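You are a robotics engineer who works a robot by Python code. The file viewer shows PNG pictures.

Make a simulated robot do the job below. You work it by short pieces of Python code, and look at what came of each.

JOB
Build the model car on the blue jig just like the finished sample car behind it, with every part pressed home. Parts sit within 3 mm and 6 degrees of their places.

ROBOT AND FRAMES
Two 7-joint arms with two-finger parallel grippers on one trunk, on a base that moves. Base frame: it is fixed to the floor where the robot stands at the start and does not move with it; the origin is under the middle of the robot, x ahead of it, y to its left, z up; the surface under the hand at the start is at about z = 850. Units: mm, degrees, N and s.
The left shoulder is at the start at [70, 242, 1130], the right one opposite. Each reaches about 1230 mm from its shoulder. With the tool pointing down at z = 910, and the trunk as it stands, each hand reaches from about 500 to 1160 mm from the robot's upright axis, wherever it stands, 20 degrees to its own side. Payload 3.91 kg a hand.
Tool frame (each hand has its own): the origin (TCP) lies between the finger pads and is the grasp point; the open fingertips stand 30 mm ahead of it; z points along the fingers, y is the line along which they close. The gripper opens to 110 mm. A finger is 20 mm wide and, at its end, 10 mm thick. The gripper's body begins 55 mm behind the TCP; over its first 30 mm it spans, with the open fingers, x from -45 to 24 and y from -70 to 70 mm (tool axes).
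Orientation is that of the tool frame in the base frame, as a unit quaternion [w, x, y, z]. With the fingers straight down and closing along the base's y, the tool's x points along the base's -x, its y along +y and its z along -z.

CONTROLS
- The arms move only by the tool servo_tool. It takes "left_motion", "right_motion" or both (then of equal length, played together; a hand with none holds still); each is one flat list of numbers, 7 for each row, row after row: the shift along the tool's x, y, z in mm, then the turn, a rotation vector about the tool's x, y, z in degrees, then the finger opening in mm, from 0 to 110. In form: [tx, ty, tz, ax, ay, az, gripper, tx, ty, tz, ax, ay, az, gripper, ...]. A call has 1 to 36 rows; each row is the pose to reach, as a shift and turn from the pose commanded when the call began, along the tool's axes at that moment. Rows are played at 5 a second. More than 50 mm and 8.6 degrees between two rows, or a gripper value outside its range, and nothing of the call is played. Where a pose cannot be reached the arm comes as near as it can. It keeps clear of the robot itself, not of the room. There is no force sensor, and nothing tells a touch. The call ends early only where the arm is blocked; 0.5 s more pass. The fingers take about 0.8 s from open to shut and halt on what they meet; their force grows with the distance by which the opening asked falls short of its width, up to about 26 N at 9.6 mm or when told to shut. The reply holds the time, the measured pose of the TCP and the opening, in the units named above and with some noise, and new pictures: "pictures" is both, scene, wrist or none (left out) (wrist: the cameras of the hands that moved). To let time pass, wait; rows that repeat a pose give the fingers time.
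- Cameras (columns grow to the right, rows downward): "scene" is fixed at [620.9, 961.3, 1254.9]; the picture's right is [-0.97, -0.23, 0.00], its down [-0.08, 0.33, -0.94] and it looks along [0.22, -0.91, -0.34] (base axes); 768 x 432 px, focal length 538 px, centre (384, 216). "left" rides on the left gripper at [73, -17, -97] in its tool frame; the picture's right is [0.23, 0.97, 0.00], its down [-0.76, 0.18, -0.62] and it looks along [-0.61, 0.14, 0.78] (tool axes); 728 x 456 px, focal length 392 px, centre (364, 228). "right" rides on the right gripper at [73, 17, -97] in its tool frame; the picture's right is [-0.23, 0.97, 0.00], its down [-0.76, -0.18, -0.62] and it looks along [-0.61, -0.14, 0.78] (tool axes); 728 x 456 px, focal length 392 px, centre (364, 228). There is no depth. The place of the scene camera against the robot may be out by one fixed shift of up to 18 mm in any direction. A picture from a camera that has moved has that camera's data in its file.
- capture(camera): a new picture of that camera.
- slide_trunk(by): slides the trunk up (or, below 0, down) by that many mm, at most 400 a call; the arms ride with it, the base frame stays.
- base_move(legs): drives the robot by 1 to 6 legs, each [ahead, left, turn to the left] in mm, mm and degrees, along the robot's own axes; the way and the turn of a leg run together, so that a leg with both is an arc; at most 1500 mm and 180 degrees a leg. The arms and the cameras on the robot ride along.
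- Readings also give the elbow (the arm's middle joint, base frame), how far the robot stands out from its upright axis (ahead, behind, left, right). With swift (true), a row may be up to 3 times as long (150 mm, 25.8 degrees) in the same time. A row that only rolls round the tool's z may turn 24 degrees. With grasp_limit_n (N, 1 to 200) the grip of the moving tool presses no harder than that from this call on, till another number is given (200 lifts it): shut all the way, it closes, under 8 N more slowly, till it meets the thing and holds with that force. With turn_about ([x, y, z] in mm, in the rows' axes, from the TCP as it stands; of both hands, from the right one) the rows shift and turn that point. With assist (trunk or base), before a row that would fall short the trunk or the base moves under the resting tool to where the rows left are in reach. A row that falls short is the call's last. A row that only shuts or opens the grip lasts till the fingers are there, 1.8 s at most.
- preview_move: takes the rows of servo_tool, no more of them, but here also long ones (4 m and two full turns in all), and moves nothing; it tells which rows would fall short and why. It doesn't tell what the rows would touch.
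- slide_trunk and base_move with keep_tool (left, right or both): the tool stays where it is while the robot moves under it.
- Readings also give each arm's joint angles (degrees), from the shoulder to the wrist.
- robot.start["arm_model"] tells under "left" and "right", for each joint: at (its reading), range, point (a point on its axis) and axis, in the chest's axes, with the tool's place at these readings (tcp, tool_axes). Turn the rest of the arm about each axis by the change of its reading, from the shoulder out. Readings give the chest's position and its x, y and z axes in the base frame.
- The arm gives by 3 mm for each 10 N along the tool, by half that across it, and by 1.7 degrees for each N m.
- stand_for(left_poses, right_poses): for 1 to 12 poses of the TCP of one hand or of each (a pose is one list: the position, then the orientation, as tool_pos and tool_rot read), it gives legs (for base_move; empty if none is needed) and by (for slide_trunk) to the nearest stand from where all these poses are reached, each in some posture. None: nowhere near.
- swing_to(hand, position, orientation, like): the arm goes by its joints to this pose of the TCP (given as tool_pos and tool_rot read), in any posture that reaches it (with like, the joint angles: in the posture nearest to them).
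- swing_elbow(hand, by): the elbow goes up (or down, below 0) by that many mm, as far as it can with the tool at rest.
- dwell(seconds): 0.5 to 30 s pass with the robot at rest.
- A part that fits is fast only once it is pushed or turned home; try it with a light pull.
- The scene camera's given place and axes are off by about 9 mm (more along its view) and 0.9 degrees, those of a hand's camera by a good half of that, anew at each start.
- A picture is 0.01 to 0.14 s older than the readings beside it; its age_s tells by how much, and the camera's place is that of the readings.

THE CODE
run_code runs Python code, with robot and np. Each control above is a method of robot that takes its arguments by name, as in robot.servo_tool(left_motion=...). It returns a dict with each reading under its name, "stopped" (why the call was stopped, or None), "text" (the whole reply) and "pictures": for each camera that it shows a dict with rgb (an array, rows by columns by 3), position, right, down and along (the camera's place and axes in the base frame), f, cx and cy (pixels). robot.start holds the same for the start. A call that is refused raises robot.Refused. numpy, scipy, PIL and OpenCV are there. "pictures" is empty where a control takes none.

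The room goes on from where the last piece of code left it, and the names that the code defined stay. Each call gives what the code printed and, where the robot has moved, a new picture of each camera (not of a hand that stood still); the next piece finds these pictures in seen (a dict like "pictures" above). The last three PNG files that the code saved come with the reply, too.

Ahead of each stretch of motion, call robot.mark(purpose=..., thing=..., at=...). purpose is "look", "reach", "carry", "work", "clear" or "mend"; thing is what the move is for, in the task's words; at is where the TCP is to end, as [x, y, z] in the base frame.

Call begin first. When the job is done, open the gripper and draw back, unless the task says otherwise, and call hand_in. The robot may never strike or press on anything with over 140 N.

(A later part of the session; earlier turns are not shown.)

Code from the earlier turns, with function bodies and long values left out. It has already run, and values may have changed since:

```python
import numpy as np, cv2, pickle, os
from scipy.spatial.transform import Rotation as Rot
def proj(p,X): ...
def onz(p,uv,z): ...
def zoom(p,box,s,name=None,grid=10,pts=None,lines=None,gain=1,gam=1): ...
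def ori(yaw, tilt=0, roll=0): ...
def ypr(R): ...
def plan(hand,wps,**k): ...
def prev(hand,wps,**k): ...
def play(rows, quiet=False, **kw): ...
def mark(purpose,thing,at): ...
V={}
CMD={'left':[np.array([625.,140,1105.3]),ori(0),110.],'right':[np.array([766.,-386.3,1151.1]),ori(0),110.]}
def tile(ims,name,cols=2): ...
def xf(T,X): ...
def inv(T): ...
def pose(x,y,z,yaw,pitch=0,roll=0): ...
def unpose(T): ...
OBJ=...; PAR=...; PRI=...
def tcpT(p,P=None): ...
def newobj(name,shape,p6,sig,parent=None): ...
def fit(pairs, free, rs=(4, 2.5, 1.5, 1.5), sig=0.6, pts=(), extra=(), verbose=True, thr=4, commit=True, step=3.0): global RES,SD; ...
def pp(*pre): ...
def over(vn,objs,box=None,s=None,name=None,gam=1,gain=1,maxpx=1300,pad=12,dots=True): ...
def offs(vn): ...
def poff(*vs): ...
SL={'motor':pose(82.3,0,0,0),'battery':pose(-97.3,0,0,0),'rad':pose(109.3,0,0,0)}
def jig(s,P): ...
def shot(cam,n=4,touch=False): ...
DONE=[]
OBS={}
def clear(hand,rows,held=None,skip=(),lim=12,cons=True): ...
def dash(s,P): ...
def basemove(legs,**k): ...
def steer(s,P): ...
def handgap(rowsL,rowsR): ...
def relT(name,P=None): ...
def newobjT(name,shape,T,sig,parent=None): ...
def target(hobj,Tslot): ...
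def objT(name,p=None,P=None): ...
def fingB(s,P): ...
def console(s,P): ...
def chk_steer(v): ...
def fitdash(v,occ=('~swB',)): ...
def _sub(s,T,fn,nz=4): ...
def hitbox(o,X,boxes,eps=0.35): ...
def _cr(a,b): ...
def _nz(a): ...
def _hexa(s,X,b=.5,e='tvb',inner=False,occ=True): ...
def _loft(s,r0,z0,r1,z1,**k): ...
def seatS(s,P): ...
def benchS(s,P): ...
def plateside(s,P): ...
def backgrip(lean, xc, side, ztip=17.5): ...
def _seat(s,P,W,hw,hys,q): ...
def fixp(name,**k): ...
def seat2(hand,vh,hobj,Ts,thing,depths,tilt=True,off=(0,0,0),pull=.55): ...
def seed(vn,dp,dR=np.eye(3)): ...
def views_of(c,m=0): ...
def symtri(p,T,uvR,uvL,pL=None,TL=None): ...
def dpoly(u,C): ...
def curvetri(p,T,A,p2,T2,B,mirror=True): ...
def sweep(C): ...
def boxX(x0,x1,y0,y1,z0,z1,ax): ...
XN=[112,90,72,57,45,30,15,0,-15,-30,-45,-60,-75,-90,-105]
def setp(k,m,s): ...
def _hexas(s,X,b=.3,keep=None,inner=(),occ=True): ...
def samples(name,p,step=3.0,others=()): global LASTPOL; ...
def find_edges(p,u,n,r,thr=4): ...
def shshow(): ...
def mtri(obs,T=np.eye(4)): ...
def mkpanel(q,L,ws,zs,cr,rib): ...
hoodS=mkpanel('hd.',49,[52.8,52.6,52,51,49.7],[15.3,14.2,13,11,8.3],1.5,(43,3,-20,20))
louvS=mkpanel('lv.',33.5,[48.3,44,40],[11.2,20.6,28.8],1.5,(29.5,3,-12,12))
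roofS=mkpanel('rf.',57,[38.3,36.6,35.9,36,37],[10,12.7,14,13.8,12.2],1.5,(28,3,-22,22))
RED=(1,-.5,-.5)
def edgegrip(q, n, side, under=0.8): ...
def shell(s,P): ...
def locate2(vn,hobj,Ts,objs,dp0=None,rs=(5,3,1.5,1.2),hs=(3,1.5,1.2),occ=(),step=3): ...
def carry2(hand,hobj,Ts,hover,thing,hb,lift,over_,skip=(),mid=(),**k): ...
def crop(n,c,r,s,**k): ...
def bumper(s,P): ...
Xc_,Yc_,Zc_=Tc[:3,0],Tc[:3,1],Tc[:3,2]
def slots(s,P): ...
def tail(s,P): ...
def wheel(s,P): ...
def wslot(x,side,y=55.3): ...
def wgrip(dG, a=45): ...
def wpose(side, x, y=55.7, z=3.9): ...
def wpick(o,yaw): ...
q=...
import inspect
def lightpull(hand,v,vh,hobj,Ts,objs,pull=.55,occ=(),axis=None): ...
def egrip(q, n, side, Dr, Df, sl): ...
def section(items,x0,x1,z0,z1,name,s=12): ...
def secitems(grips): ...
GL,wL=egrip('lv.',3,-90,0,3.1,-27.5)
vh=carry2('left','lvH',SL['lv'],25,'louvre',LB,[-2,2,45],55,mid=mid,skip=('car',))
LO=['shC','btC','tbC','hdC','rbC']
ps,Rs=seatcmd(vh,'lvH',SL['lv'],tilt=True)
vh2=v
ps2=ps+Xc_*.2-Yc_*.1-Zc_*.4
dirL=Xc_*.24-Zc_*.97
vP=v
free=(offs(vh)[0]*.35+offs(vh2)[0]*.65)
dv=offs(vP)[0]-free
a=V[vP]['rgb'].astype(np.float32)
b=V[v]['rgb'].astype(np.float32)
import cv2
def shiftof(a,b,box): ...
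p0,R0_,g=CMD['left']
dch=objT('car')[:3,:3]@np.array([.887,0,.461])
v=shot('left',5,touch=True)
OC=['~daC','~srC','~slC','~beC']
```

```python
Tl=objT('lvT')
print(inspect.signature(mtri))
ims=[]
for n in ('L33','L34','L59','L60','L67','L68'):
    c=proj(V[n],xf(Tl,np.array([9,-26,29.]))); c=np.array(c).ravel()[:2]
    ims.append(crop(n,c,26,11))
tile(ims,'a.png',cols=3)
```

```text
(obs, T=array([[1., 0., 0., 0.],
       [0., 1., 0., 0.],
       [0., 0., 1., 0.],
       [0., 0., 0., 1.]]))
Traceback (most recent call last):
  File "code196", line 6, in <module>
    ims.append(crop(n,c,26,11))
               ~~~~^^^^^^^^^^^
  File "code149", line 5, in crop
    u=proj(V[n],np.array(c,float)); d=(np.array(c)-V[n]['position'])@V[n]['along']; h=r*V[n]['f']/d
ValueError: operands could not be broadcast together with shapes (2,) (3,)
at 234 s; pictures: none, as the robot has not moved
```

```python
ims=[crop(n,xf(Tl,np.array([9,-26,29.])),9,24) for n in ('L33','L34','L59','L60','L67','L68')]
tile(ims,'a.png',cols=3)
```

```text
Traceback (most recent call last):
  File "code197", line 1, in <module>
    ims=[crop(n,xf(Tl,np.array([9,-26,29.])),9,24) for n in ('L33','L34','L59','L60','L67','L68')]
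         ~~~~^^^^^^^^^^^^^^^^^^^^^^^^^^^^^^^^^^^^^
  File "code149", line 6, in crop
    b=(int(max(0,u[0]-h)),int(max(0,u[1]-h)),int(min(V[n]['rgb'].shape[1],u[0]+h)),int(min(V[n]['rgb'].shape[0],u[1]+h))); return zoom(V[n],b,s/(2*h),grid=20 if h>50 else 10,**k)
                                                                                                                                  ~~~~^^^^^^^^^^^^^^^^^^^^^^^^^^^^^^^^^^^^^^^^^^^^
cv2.error: OpenCV(4.12.0) /io/opencv/modules/imgproc/src/imgwarp.cpp:1703: error: (-215:Assertion failed) !_map1.empty() in function 'remap'
at 234 s; pictures: none, as the robot has not moved
```

```python
ims=[]
for n in ('L33','L34','L59','L60','L67','L68'):
    try: ims.append(crop(n,xf(Tl,np.array([5,-26,27.])),12,430))
    except Exception as e: print(n,'no')
tile(ims,'a.png',cols=3)
```

```text
L34 no
at 234 s; pictures: a.png
```

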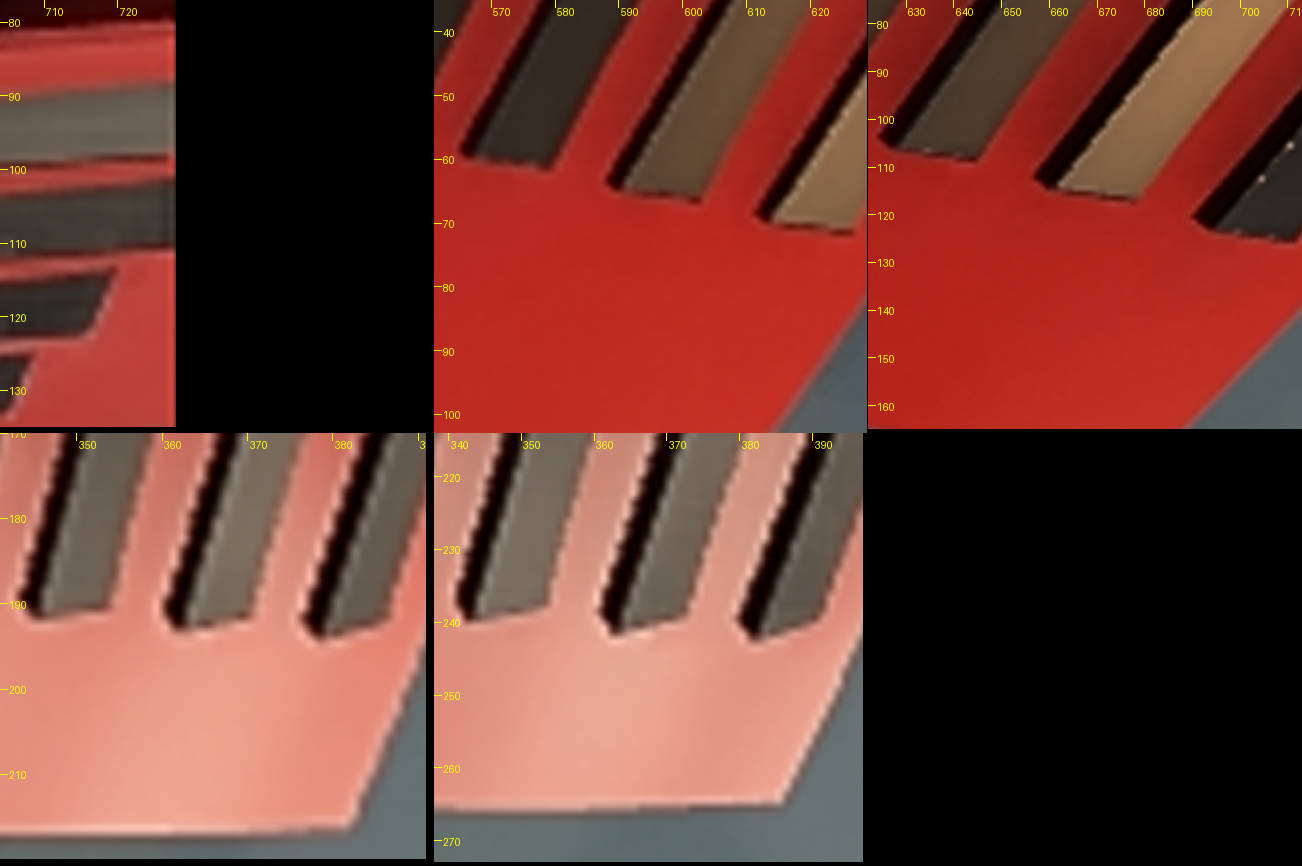

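```python
free=np.array([-1.45,-.55,-1.8]); dRf=offs(vh2)[1]
Tp=objT('car')@SL['lv']@GL@pose(0,0,-6.5,0)
pc=Tp[:3,3]-free; Rc=CMD['left'][1]; zt=Rc[:,2]
p0=CMD['left'][0]; print(np.round(Rc.T@(pc-p0),2))
mark('work','louvre',pc)
up=pc-zt*3.5+Zc_*.8
play({'left':[(p0-zt*5,Rc,41),(up,Rc,41),(up,Rc,6),(pc+Zc_*.8,Rc,6),(pc+dirL*2.2,Rc,6),(pc+dirL*4.5,Rc,6),(pc+dirL*4.5,Rc,6)]})
v=shot('left',5,touch=True)
seed(v,free-dirL*4.5,dRf)
fit({v:LO+['~lvC']+OC},['v_'+v+'.'],rs=(4,2,1.5,1.2)); poff(v)
fixp('lvC',**{k:(PAR['lvC.'+k],s) for k,s in zip('xyzabc',(1.5,1,1.5,1,2,2))})
fit({v:['lvC']},['lvC.'],rs=(3,2,1.5,1.2)); print(np.round(unpose(inv(SL['lv'])@relT('lvC')),2))
print('tool vs GL on part',np.round(unpose(inv(objT('lvC')@GL)@tcpT(V[v])),2))
over(v,['lvC']+LO,name='a.png',box=(230,0,520,290))
```

```text
[-0.07 -1.4  -5.84]
left at [ 723.4   87.3 1001.3] ypr [166.35   0.22  27.4 ] w 6.1 | meas-cmd [-0.69  1.37  0.54] [0.22 0.05 0.21] q [86.2, 50.9, -80.5, 124.7, -74.4, 73.0, 58.6]
L75/shC 403/632 0.37 | L75/btC 68/70 0.59 | L75/tbC 159/166 0.20 | L75/hdC 164/169 0.21 | L75/rbC 86/94 0.44
L75 true-cmd [-0.87  0.1   1.27] [ 0.78 -0.27 -0.02]
L75/lvC 195/198 0.16
[-0.18 -0.71  0.92 -0.46 -0.12 -1.48]
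tool vs GL on part [-0.27 -0.49 -4.31  0.04  1.44  0.85]
at 237 s; pictures: scene, left, a.png
```

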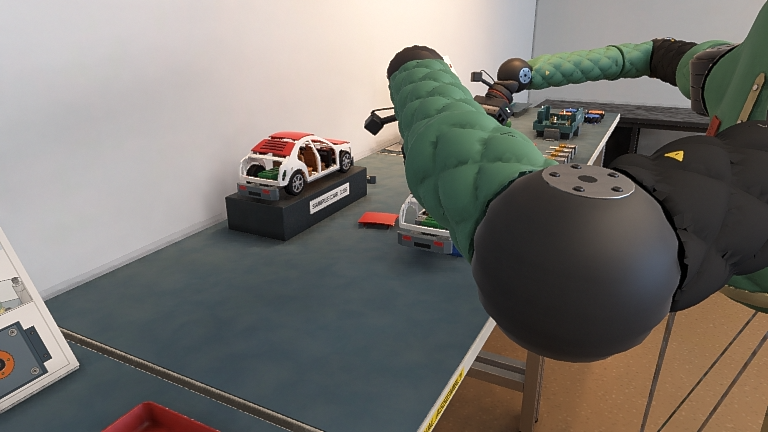

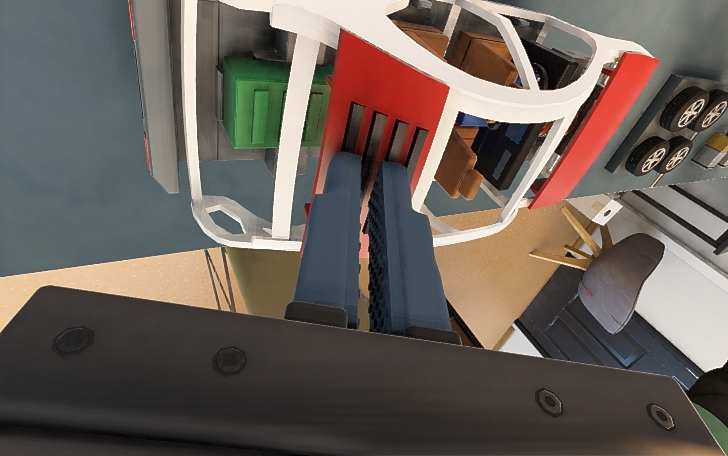

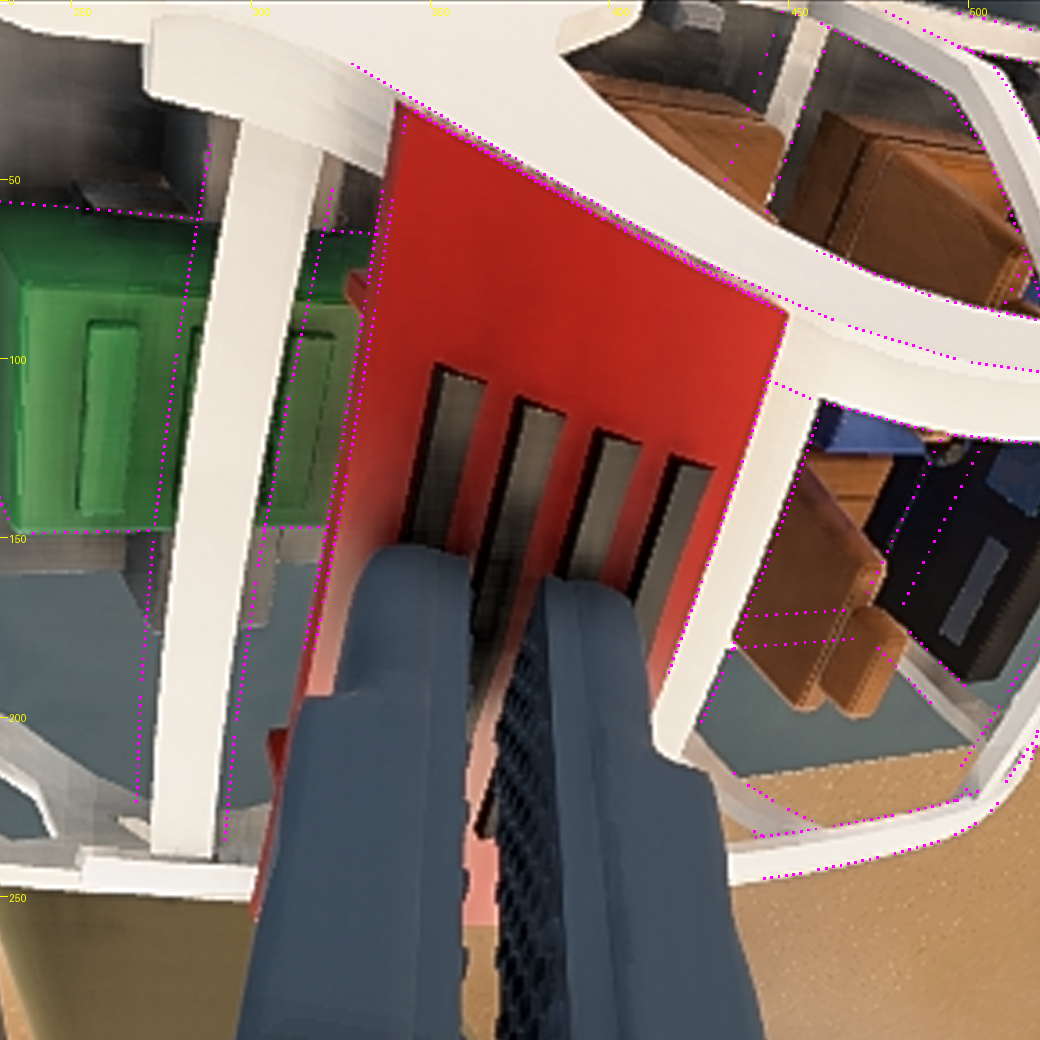

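```python
def refit_part(vs,obj,Ts,sig,rs=(2.5,1.5,1.2),d0=(0,0,0)):
    t=Ts[:3,3]+np.array(d0)
    fixp(obj,**{k:(m,s) for k,m,s in zip('xyzabc',list(t)+[0,0,0],sig)})
    fit({v_:[obj] for v_ in vs},[obj+'.'],rs=rs); e=unpose(inv(Ts)@relT(obj)); print(vs,obj,np.round(e,2)); return e
for n in ('L72','L73','L74','L75'):
    refit_part([n],'lvC',SL['lv'],(1.5,.05,1.5,.3,.3,.05),d0=(0,0,.3))
    print('   tool vs slot',np.round(unpose(inv(objT('car')@SL['lv']@GL)@tcpT(V[n])),2))
ims=[crop(n,xf(objT('car'),np.array([-86,43,70.])),20,640) for n in ('L71','L72','L74','L75')]
tile(ims,'a.png',cols=2)
```

```text
L72/lvC 229/238 0.16
['L72'] lvC [-0.18 -0.08  0.47  0.23  0.12  0.05]
   tool vs slot [ 0.12  0.4  -0.19 -0.03  0.27  0.73]
L73/lvC 230/239 0.17
['L73'] lvC [-0.25 -0.03  1.05  0.23  0.06  0.  ]
   tool vs slot [ 0.34  0.52 -0.75 -0.08  0.08  0.58]
L74/lvC 280/294 0.19
['L74'] lvC [ 0.11 -0.12  1.06  0.31  0.06  0.06]
   tool vs slot [ 0.    1.56 -1.09 -0.08  0.06  0.65]
L75/lvC 196/198 0.19
['L75'] lvC [-0.01 -0.02  0.46  0.31  0.07 -0.  ]
   tool vs slot [ 0.41 -0.32 -5.21 -0.24 -0.08  0.74]
at 237 s; pictures: a.png
```

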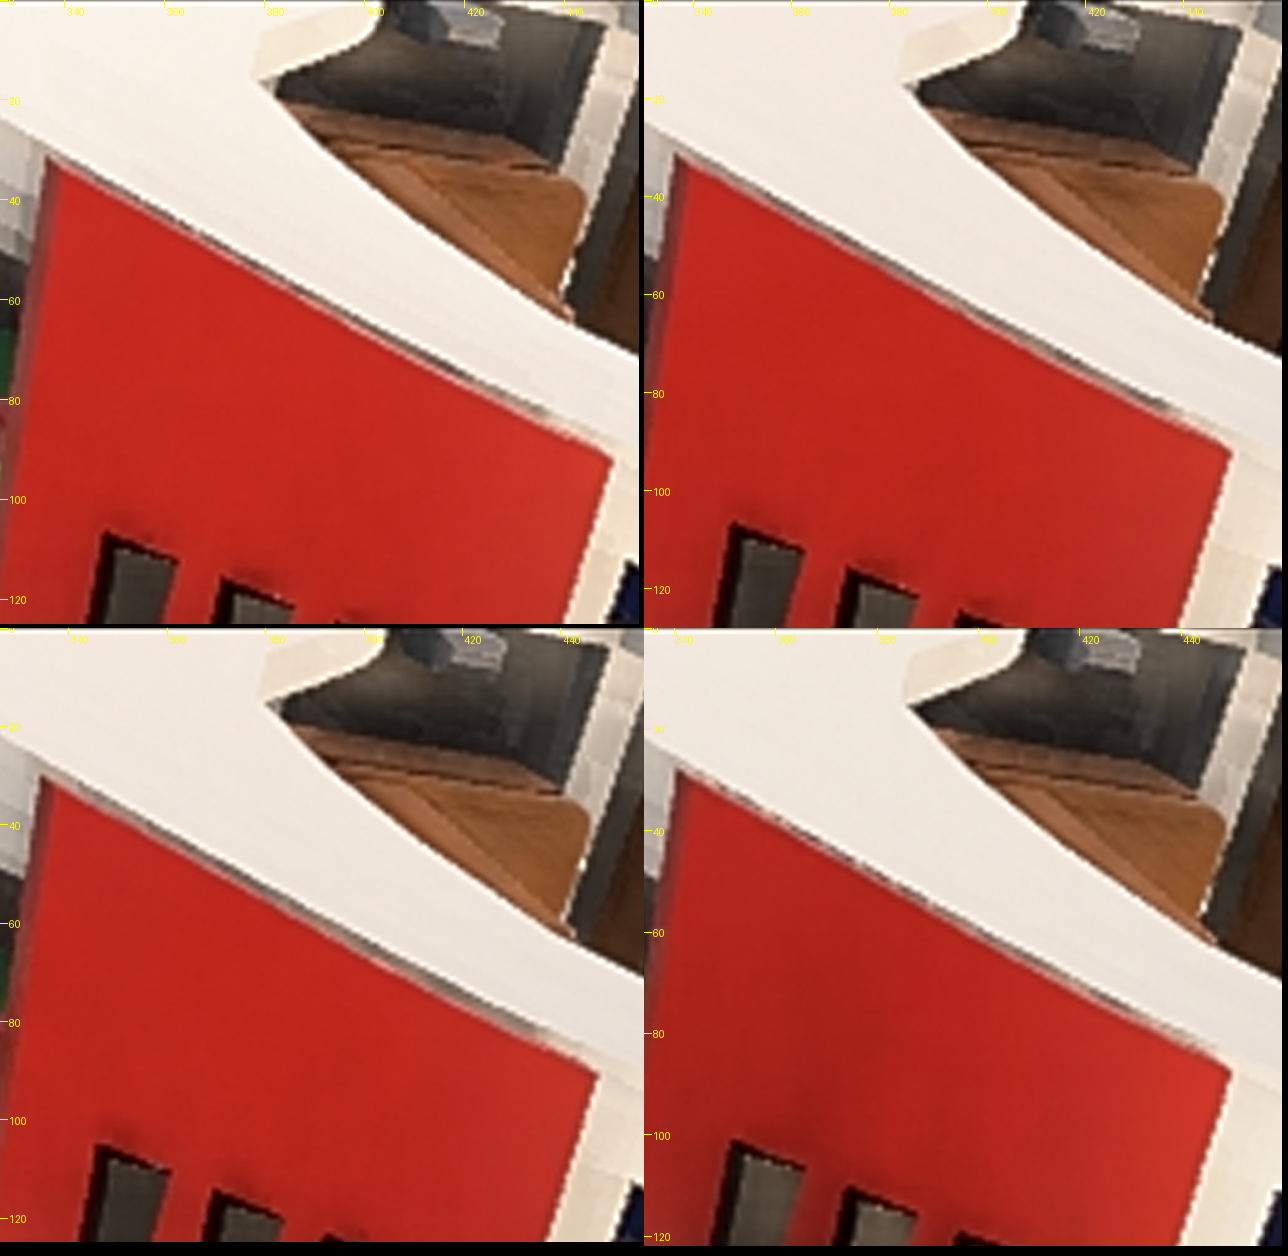

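```python
free=np.array([-1.4,-.5,-1.5])
play({'left':[(pc+dirL*7.2,Rc,6),(pc+dirL*7.2,Rc,6)]})
v=shot('left',5,touch=True)
seed(v,offs('L75')[0]-dirL*2.7,offs('L75')[1])
fit({v:LO+['~lvC']+OC},['v_'+v+'.'],rs=(3,2,1.5,1.2)); poff(v)
refit_part([v],'lvC',SL['lv'],(1.5,.05,1.5,.3,.3,.05),d0=(0,0,.3))
print('   tool vs slot',np.round(unpose(inv(objT('car')@SL['lv']@GL)@tcpT(V[v])),2))
a=V['L75']['rgb'].astype(np.float32); b=V[v]['rgb'].astype(np.float32)
for bx in ((200,50,285,165),(455,60,600,200),(345,60,430,150),(380,5,450,60)): print(bx,shiftof(a,b,bx))
```

```text
left at [ 723.3   87.3 1001.2] ypr [1.6649e+02 1.4000e-01 2.7390e+01] w 6.1 | meas-cmd [-0.64  2.    3.06] [ 0.21 -0.03  0.35] q [86.2, 50.9, -80.5, 124.7, -74.5, 72.9, 58.7]
L76/shC 419/632 0.31 | L76/btC 66/69 0.62 | L76/tbC 161/167 0.18 | L76/hdC 163/169 0.24 | L76/rbC 85/95 0.26
L76 true-cmd [-0.84  0.97  3.17] [ 0.49 -0.32  0.03]
L76/lvC 198/198 0.20
['L76'] lvC [-0.24 -0.04  0.03  0.31  0.13  0.01]
   tool vs slot [ 0.23 -0.84 -4.67 -0.23  0.05  0.47]
(200, 50, 285, 165) [-0.17  0.23]
(455, 60, 600, 200) [-0.24  0.09]
(345, 60, 430, 150) [-0.    0.05]
(380, 5, 450, 60) [-0.15  0.07]
at 238 s; pictures: scene
```

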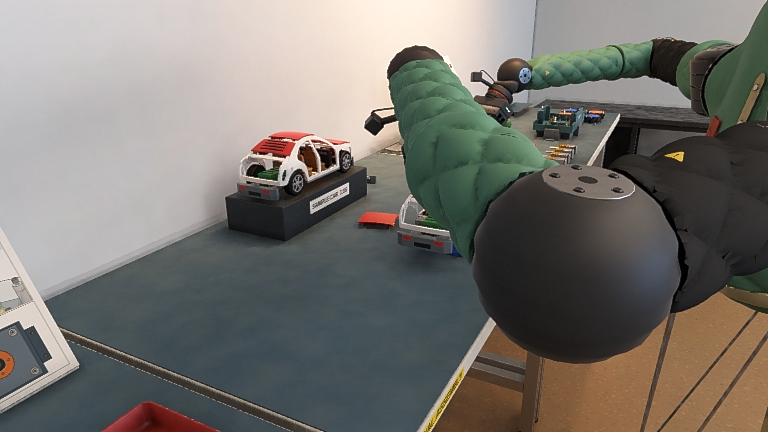

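```python
fixp('lvC',x=(-86.3,.3),y=(0,.1),z=(50.8,.3),a=(0,.1),b=(0,.1),c=(0,.1)); DONE.append('lvC')
OBS['car'][1].append((-104,-69,-48,48,60,84))
vs=[(n,d) for n,d in views_of(np.array([860,-55,862.])) if n[0]!='S']; print(vs)
newobj('rfT',roofS,[860,-55,PAR['tz'],-104.3,0,0],[8,8,.15,5,.3,.1]); OBJ['rfT']['pol']=RED; OBJ['rfT']['fat']=0
ims=[crop(n,np.array([860,-55,862.]),62,430) for n,d in vs if n in ('L30','L36','L45','R27','R39','L67','L68','R35','R28','R26')]
tile(ims,'a.png',cols=3)
```

```text
[('L30', 180), ('L36', 299), ('R35', 379), ('R36', 362), ('R37', 336), ('R38', 328), ('R39', 328), ('L67', 360)]
at 238 s; pictures: a.png
```

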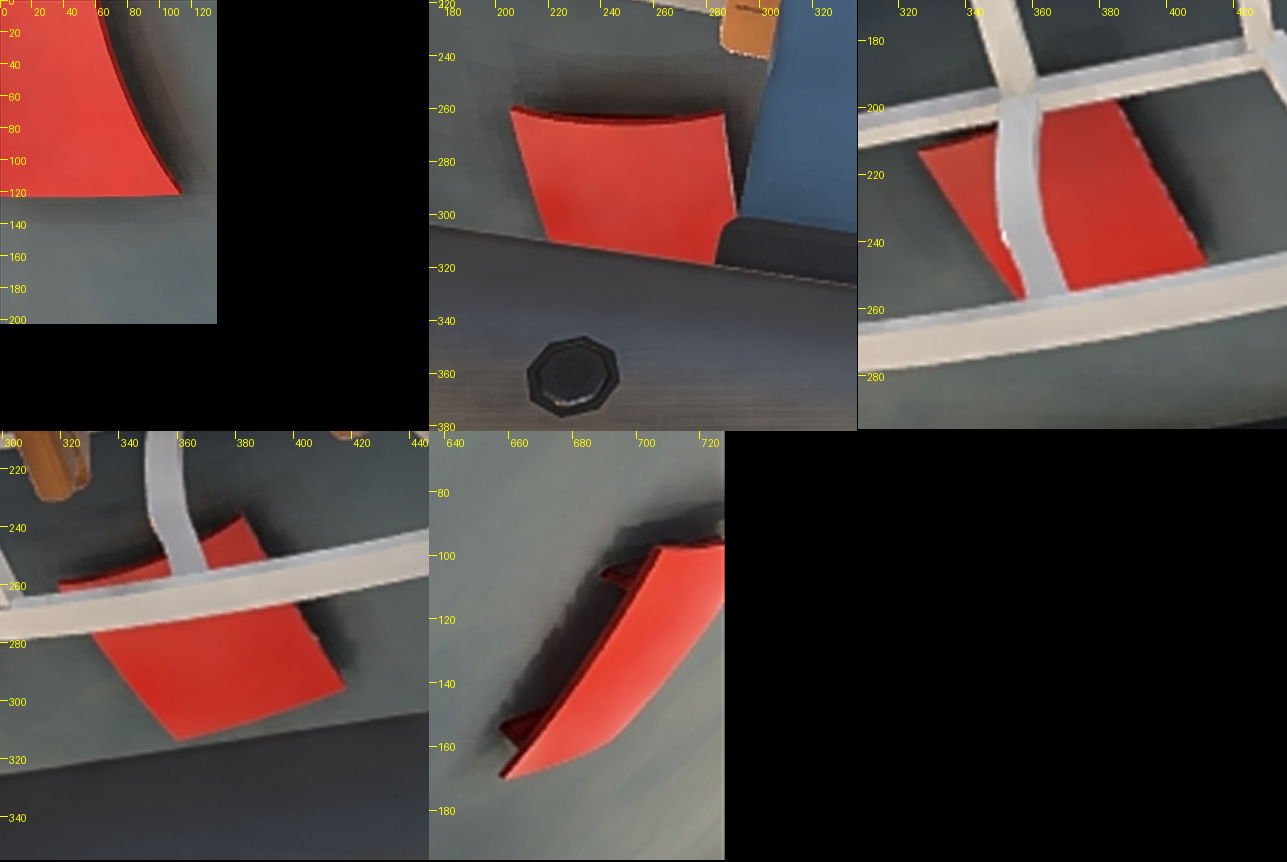

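```python
for n,u in (('R39',(320,260)),('R39',(383,237)),('R39',(418,295.5)),('R39',(361,314)),('L36',(206,261)),('L36',(286.5,263)),('L67',(659,170)),('L67',(708,98)),('L30',(113,122))):
    print(n,u,np.round(onz(V[n],u,860.5),1))
```

```text
R39 (320, 260) [819.7 -82.7 860.5]
R39 (383, 237) [821.2 -27.1 860.5]
R39 (418, 295.5) [895.2 -29.3 860.5]
R39 (361, 314) [894.8 -85.3 860.5]
L36 (206, 261) [820.1 -83.7 860.5]
L36 (286.5, 263) [821.6 -26.8 860.5]
L67 (659, 170) [822.4 -26.6 860.5]
L67 (708, 98) [896.6 -27.  860.5]
L30 (113, 122) [821.1 -27.6 860.5]
at 238 s; pictures: none, as the robot has not moved
```

```python
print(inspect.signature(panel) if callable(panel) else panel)
import copy
q='r2.'
for k in [k for k in PAR if k.startswith('rf.')]: PAR[q+k[3:]]=PAR[k]; PRI[q+k[3:]]=PRI[k]
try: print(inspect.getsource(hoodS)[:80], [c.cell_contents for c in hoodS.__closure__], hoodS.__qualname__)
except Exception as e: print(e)
```

```text
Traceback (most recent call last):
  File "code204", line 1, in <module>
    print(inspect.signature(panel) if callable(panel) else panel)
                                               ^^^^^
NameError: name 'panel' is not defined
at 238 s; pictures: none, as the robot has not moved
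```

```python
roof2=mkpanel('r2.',56.5,[37,35.5,35,35.5,37],[11,13.4,14,13.4,11],1.7,(28,3,-22,22)); setp('r2.t',2.4,.05); setp('r2.c0',1.7,.2); setp('r2.c1',1.7,.2)
newobj('rfT',roof2,[858.2,-55.7,PAR['tz'],-91.5,0,0],[3,3,.1,3,.05,.1]); OBJ['rfT']['pol']=RED; OBJ['rfT']['fat']=0
for n in ('L30','L36','L45','R27','R35','R36','R37','R38','R39','L67','L68','L69','L31','L32','L29'):
    P=proj(V[n],xf(objT('rfT'),np.array([[28,37,11],[28,-37,11],[-28,-37,11],[-28,37,11.]]))); print(n,np.round(P).tolist(), 'v_%s.x'%n in PAR)
print(views_of(np.array([858,-56,862.])))
```

```text
L30 [[-119.0, -3.0], [58.0, -3.0], [112.0, 124.0], [-34.0, 124.0]] True
L36 [[229.0, 327.0], [207.0, 261.0], [287.0, 263.0], [297.0, 329.0]] True
L45 [[222.0, 337.0], [198.0, 272.0], [280.0, 274.0], [292.0, 339.0]] True
R27 [[791.0, 12.0], [603.0, 90.0], [590.0, -40.0], [821.0, -156.0]] True
R35 [[363.0, 265.0], [327.0, 213.0], [381.0, 191.0], [413.0, 247.0]] True
R36 [[360.0, 279.0], [323.0, 227.0], [380.0, 204.0], [413.0, 261.0]] True
R37 [[362.0, 305.0], [322.0, 252.0], [384.0, 229.0], [418.0, 288.0]] True
R38 [[361.0, 313.0], [320.0, 260.0], [384.0, 237.0], [419.0, 296.0]] True
R39 [[361.0, 314.0], [320.0, 261.0], [384.0, 238.0], [419.0, 296.0]] True
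L67 [[746.0, 86.0], [694.0, 156.0], [659.0, 170.0], [709.0, 98.0]] True
L68 [[784.0, 102.0], [722.0, 176.0], [685.0, 192.0], [744.0, 116.0]] True
L69 [[784.0, 101.0], [722.0, 175.0], [685.0, 190.0], [744.0, 115.0]] True
L31 [[-144.0, -1.0], [44.0, 1.0], [101.0, 132.0], [-52.0, 131.0]] True
L32 [[-145.0, -1.0], [43.0, 1.0], [101.0, 132.0], [-52.0, 131.0]] True
L29 [[1568.0, 1331.0], [1228.0, 1245.0], [1382.0, 1389.0], [1864.0, 1532.0]] True
[('S0', 1107), ('S1', 1107), ('S2', 1107), ('S3', 1107), ('S4', 1107), ('S5', 1107), ('S6', 1107), ('S7', 1107), ('S8', 1107), ('L30', 180), ('L36', 298), ('S9', 1107), ('R35', 378), ('R36', 361), ('R37', 335), ('R38', 327), ('R39', 327), ('S10', 1107), ('L67', 362)]
at 238 s; pictures: none, as the robot has not moved
```

```python
RV={'L30':['rfT'],'L31':['rfT'],'L36':['rfT'],'L45':['rfT'],'R27':['rfT'],'R37':['rfT','~shH'],'R38':['rfT','~shC'],'R39':['rfT','~shC'],'L67':['rfT'],'L68':['rfT']}
sh2=[k for k in PAR if k[:3]=='r2.' and k[3] in 'Lwzc']
# each view gets its own small pose freedom so that only the shape matters
keep={k:(PAR[k],PRI[k]) for k in PAR if any(k.startswith('v_%s.'%n) for n in RV)}
for k in keep: PRI[k]=(PAR[k],.5 if k[-1] in 'xyz' else .12)
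fit(RV,['rfT.']+['v_%s.'%n for n in RV],rs=(3,2,1.5))
fit(RV,['rfT.']+sh2+['v_%s.'%n for n in RV],rs=(1.5,1.2,1.2),step=2)
pp('r2.','rfT.')
over('R39',['rfT','~shC'] if False else ['rfT'],name='a.png',maxpx=800); over('L67',['rfT'],name='b.png',maxpx=800); over('L45',['rfT'],name='c.png',maxpx=800)
```

```text
L30/rfT 109/109 0.14 | L31/rfT 108/108 0.19 | L36/rfT 61/61 0.20 | L45/rfT 42/42 0.10 | R27/rfT 90/91 0.15 | R37/rfT 73/73 0.38 | R38/rfT 64/66 0.23 | R39/rfT 64/66 0.24 | L67/rfT 63/65 0.18 | L68/rfT 39/39 0.10
L30/rfT 162/162 0.10 | L31/rfT 168/168 0.15 | L36/rfT 97/97 0.14 | L45/rfT 68/68 0.09 | R27/rfT 136/138 0.09 | R37/rfT 102/113 0.18 | R38/rfT 94/99 0.17 | R39/rfT 88/98 0.16 | L67/rfT 93/102 0.05 | L68/rfT 55/61 0.08
r2. L=56.96(0.19) t=2.40(0.00) c0=1.79(0.12) c1=1.84(0.14) bf=0.00(0.00) br=0.00(0.00) w0=37.07(0.16) z0=10.78(0.35) w1=35.76(0.13) z1=13.27(0.39) w2=35.45(0.16) z2=14.14(0.39) w3=35.93(0.16) z3=13.67(0.40) w4=37.09(0.18) z4=11.37(0.42) ry=28.00(0.00) rt=3.00(0.00) r0=-22.00(0.00) r1=22.00(0.00)
rfT. x=857.49(0.35) y=-56.57(0.26) z=849.49(0.10) a=-91.57(0.10) b=-0.00(0.05) c=-0.01(0.08)
at 238 s; pictures: a.png, b.png, c.png
```

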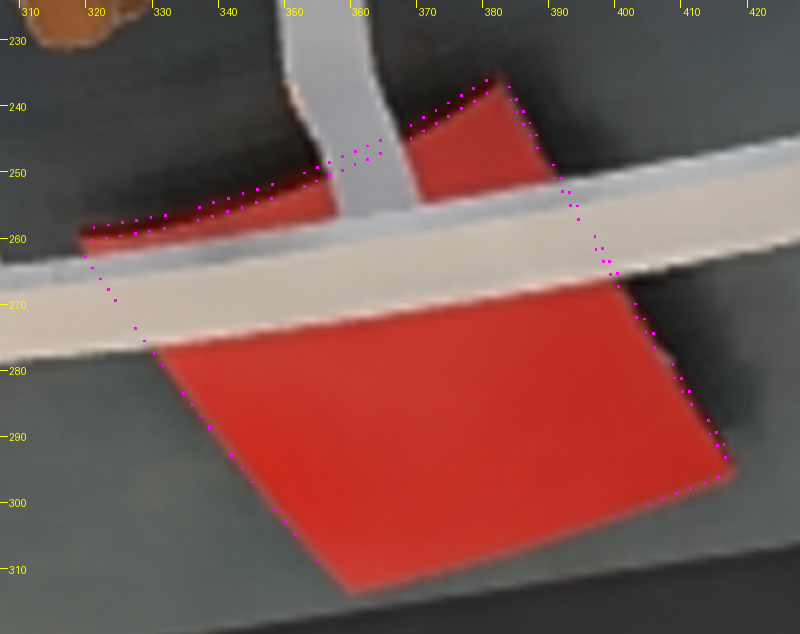

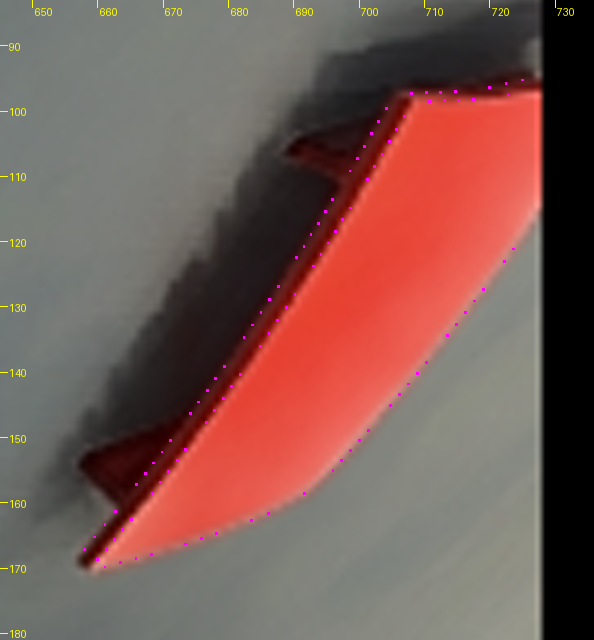

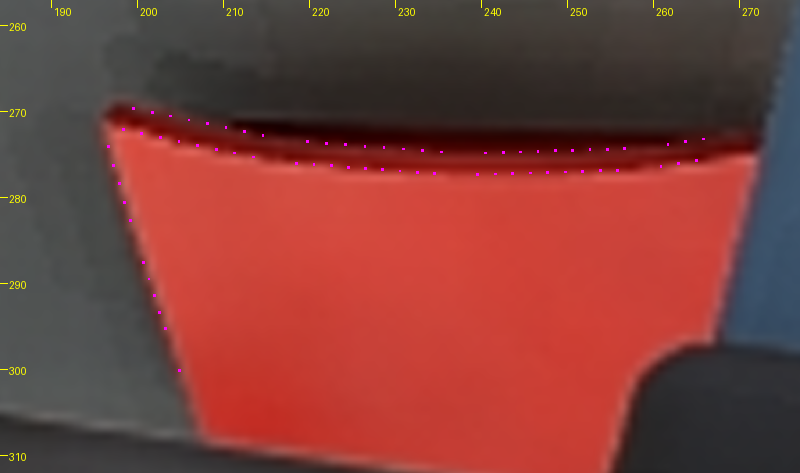

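```python
GR,wR=egrip('r2.',5,-90,0,3.2,0)
T=objT('rfT')@GR; pR,RR=T[:3,3]-np.array([-1.8,.5,-1.0]),T[:3,:3]
p0,R0_,g=CMD['left']; print(np.round(pR,1),np.round(ypr(RR),1))
w=[(pc-zt*18,R0_,10,25),(np.array([770,60,1035.]),ori(170,0,15) if False else Rot.from_matrix(R0_).as_matrix(),30),(pR+[-5,10,95],RR,66),(pR+[0,0,33],RR,66,25)]
w=[(pc-zt*18,R0_,10,25),(np.array([775,55,1030.]),(Rot.from_matrix(R0_)*Rot.from_rotvec((Rot.from_matrix(R0_).inv()*Rot.from_matrix(RR)).as_rotvec()*.35)).as_matrix(),30),(pR+[-5,10,90],RR,66),(pR+[0,0,33],RR,66,25)]
print(prev('left',w,blend=25)); rows=plan('left',w,blend=25)
c=clear('left',rows[1:],lim=15,cons=False); clear('left',[(pR,RR,62)],lim=25,cons=False)
print(min(handgap(rows,[tuple(CMD['right'])]*len(rows))))
```

```text
tip beyond corners (rear top, rear bottom, front top, front bottom) [2.57 0.17 3.2  0.8 ] w 56.96
[859.3 -57.1 890.5] [178.4   0.    0. ]
(9, 'every row is in reach')
clearance (8 rows): {('fingers', 'car'): (4.5, 0)}
clearance (1 rows): {('fingers', 'table'): (10.7, 0), ('fingers', 'roof'): (-7.3, 0)}
268.3
at 238 s; pictures: scene
```

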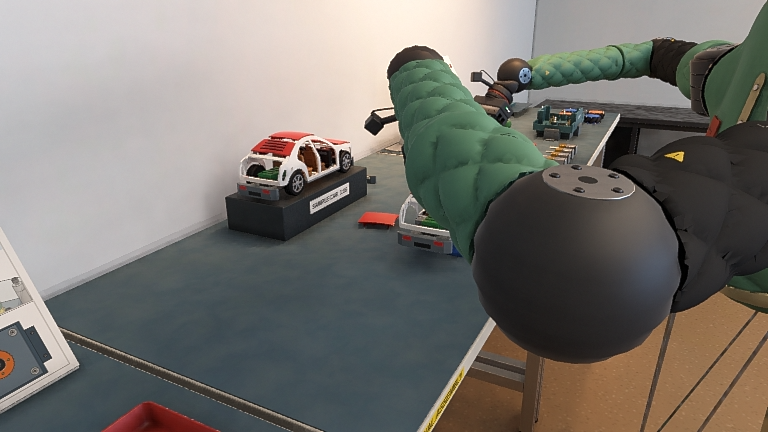

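```python
mark('reach','roof',pR)
play({'left':rows})
vR=shot('left',6)
seed(vR,np.array([-1.8,.5,-1.0]))
fit({vR:['rfT']},['v_'+vR+'.'],rs=(4,2,1.2)); poff(vR)
over(vR,['rfT'],name='a.png',pad=30)
```

```text
left at [857.3 -56.1 921.7] ypr [ 1.7828e+02  1.0000e-02 -3.4000e-01] w 65.9 | meas-cmd [-2.    0.97 -1.8 ] [ 0.35 -0.02 -0.15] q [92.5, 23.6, -94.4, 101.0, -88.8, 86.3, 75.6]
L77/rfT 200/209 0.11
L77 true-cmd [-1.3   1.09 -1.29] [ 0.19 -0.13 -0.1 ]
at 240 s; pictures: scene, left, a.png
```

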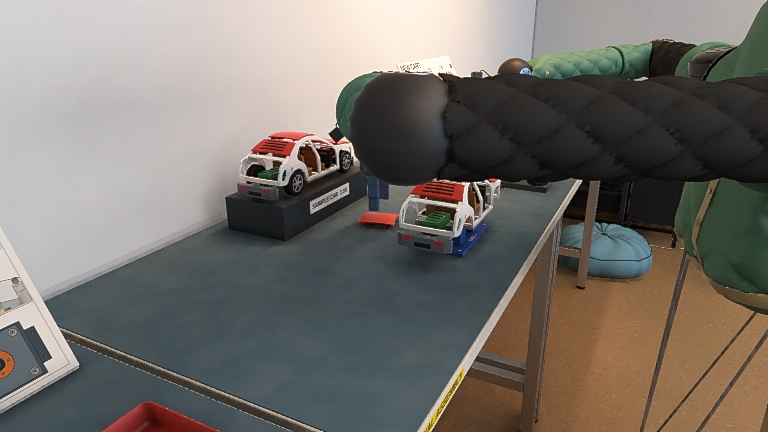

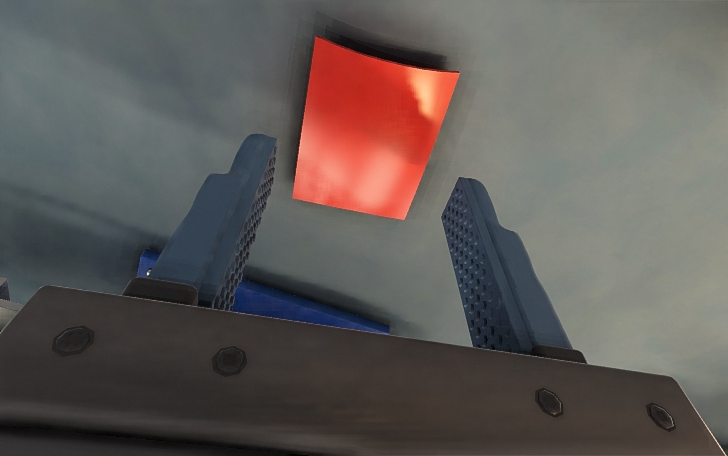

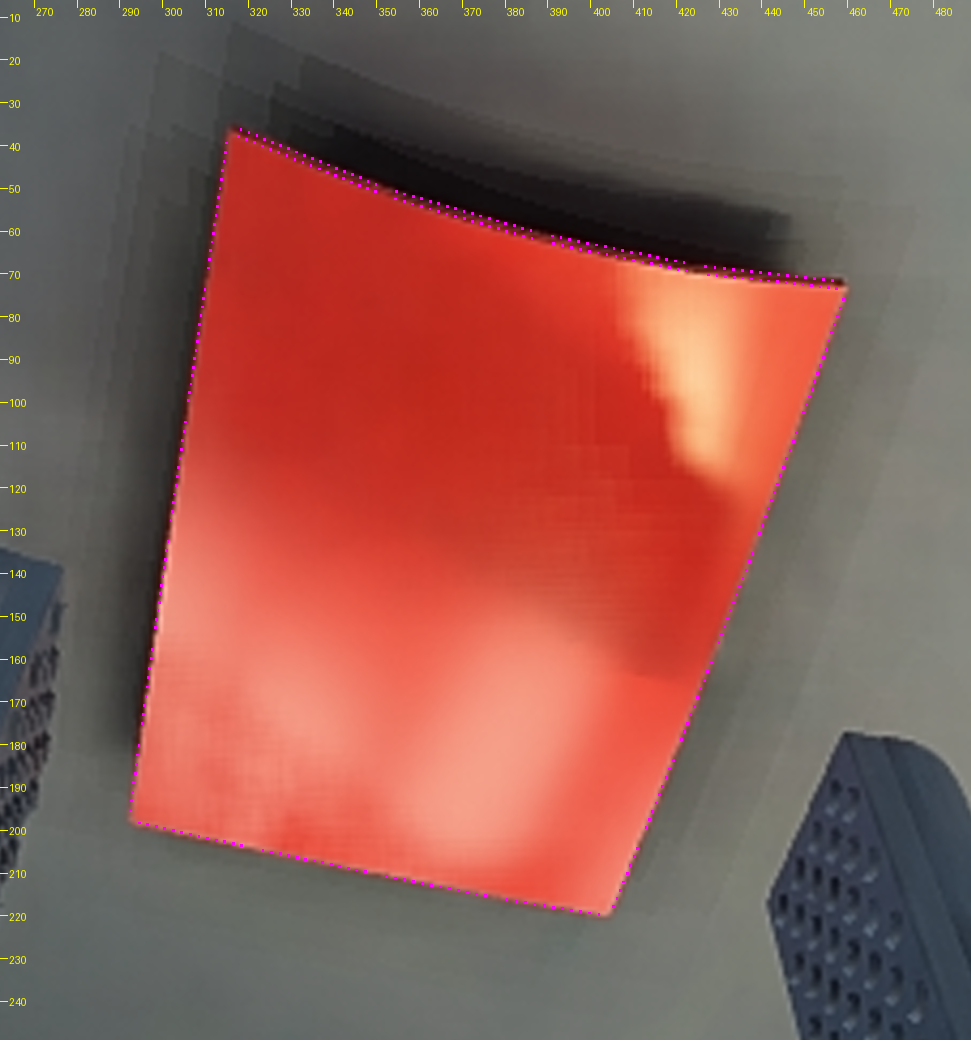

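```python
RV[vR]=['rfT']
fit(RV,['rfT.']+sh2+['v_%s.'%n for n in RV],rs=(1.5,1.2,1.2),step=2)
pp('r2.','rfT.'); poff(vR)
pp('rf.')
# rail geometry along the roof, relative
for x in np.linspace(-58.7,-2,5): print(round(x,1),[round(float(np.polyval(np.polyfit(XN[6:13],[PAR['sr.%s%d'%(k,i)] for i in range(6,13)],4),x)),2) for k in('yO','zO')])
# both orientations on the sample
res={}
for nm,a in (('same',0),('flip',180)):
    newobj('tmp',roof2,[-30.35,0,71.6,a,0,0],[1.5,.05,1.5,.02,.02,.02],'sam'); OBJ['tmp']['pol']=RED; OBJ['tmp']['fat']=0
    print(nm); fit({n:['tmp','~shS','~lvS'] for n in('R1','R2','R3')},['tmp.'],rs=(1.5,1.2,1.2),step=2); pp('tmp.')
```

```text
L30/rfT 162/162 0.10 | L31/rfT 168/168 0.15 | L36/rfT 97/97 0.14 | L45/rfT 67/67 0.08 | R27/rfT 137/138 0.10 | R37/rfT 104/113 0.20 | R38/rfT 94/99 0.19 | R39/rfT 88/98 0.16 | L67/rfT 94/103 0.07 | L68/rfT 54/60 0.05 | L77/rfT 307/319 0.09
r2. L=56.81(0.13) t=2.40(0.00) c0=1.77(0.12) c1=1.84(0.13) bf=0.00(0.00) br=0.00(0.00) w0=37.18(0.10) z0=10.97(0.31) w1=35.79(0.08) z1=13.49(0.32) w2=35.40(0.08) z2=14.22(0.32) w3=35.83(0.09) z3=13.71(0.33) w4=37.13(0.10) z4=11.60(0.34) ry=28.00(0.00) rt=3.00(0.00) r0=-22.00(0.00) r1=22.00(0.00)
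rfT. x=857.32(0.28) y=-56.57(0.23) z=849.49(0.10) a=-91.58(0.07) b=-0.00(0.05) c=-0.04(0.07)
L77 true-cmd [-1.48  1.06 -1.37] [ 0.2  -0.07 -0.14]
rf. L=56.44(0.00) t=2.40(0.00) c0=1.74(0.00) c1=1.62(0.00) bf=-0.08(0.00) br=-0.02(0.00) w0=37.22(0.00) z0=11.24(0.00) w1=35.34(0.00) z1=13.59(0.00) w2=34.78(0.00) z2=14.13(0.00) w3=35.21(0.00) z3=13.46(0.00) w4=36.53(0.00) z4=11.17(0.00) ry=28.00(0.00) rt=3.00(0.00) r0=-22.00(0.00) r1=22.00(0.00)
-58.7 [37.77, 78.62]
-44.5 [36.25, 81.11]
-30.4 [35.64, 82.03]
-16.2 [35.89, 81.59]
-2.0 [37.14, 79.5]
same
R1/tmp 125/154 0.46 | R2/tmp 163/166 0.30 | R3/tmp 155/160 0.10
tmp. x=-30.36(0.03) y=0.07(0.05) z=71.55(0.04) a=-0.01(0.02) b=0.01(0.02) c=-0.03(0.02)
flip
R1/tmp 147/154 0.41 | R2/tmp 158/167 0.38 | R3/tmp 127/160 0.18
tmp. x=-30.57(0.04) y=-0.01(0.05) z=71.68(0.04) a=180.01(0.02) b=0.01(0.02) c=0.01(0.02)
at 240 s; pictures: none, as the robot has not moved
```

```python
Tr=objT('rfT')
ims=[zoom(V[vR],(305,15,470,85),7.5,gain=1.3,gam=.45), zoom(V['L45'],(190,255,290,290),12,gain=1.3,gam=.45),zoom(V['L36'],(195,245,300,280),11.5,gain=1.3,gam=.45)]
tile(ims,'a.png',cols=1)
ims=[zoom(V['R27'],(580,0,728,110),5,gain=1.3,gam=.5),zoom(V['L31'],(20,0,140,140),4,gain=1.3,gam=.5),zoom(V['L68'],(670,110,728,200),7,gain=1.3,gam=.5),zoom(V['L67'],(645,85,728,180),7,gain=1.3,gam=.5)]
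tile(ims,'b.png',cols=2)
```

```text
at 240 s; pictures: a.png, b.png
```

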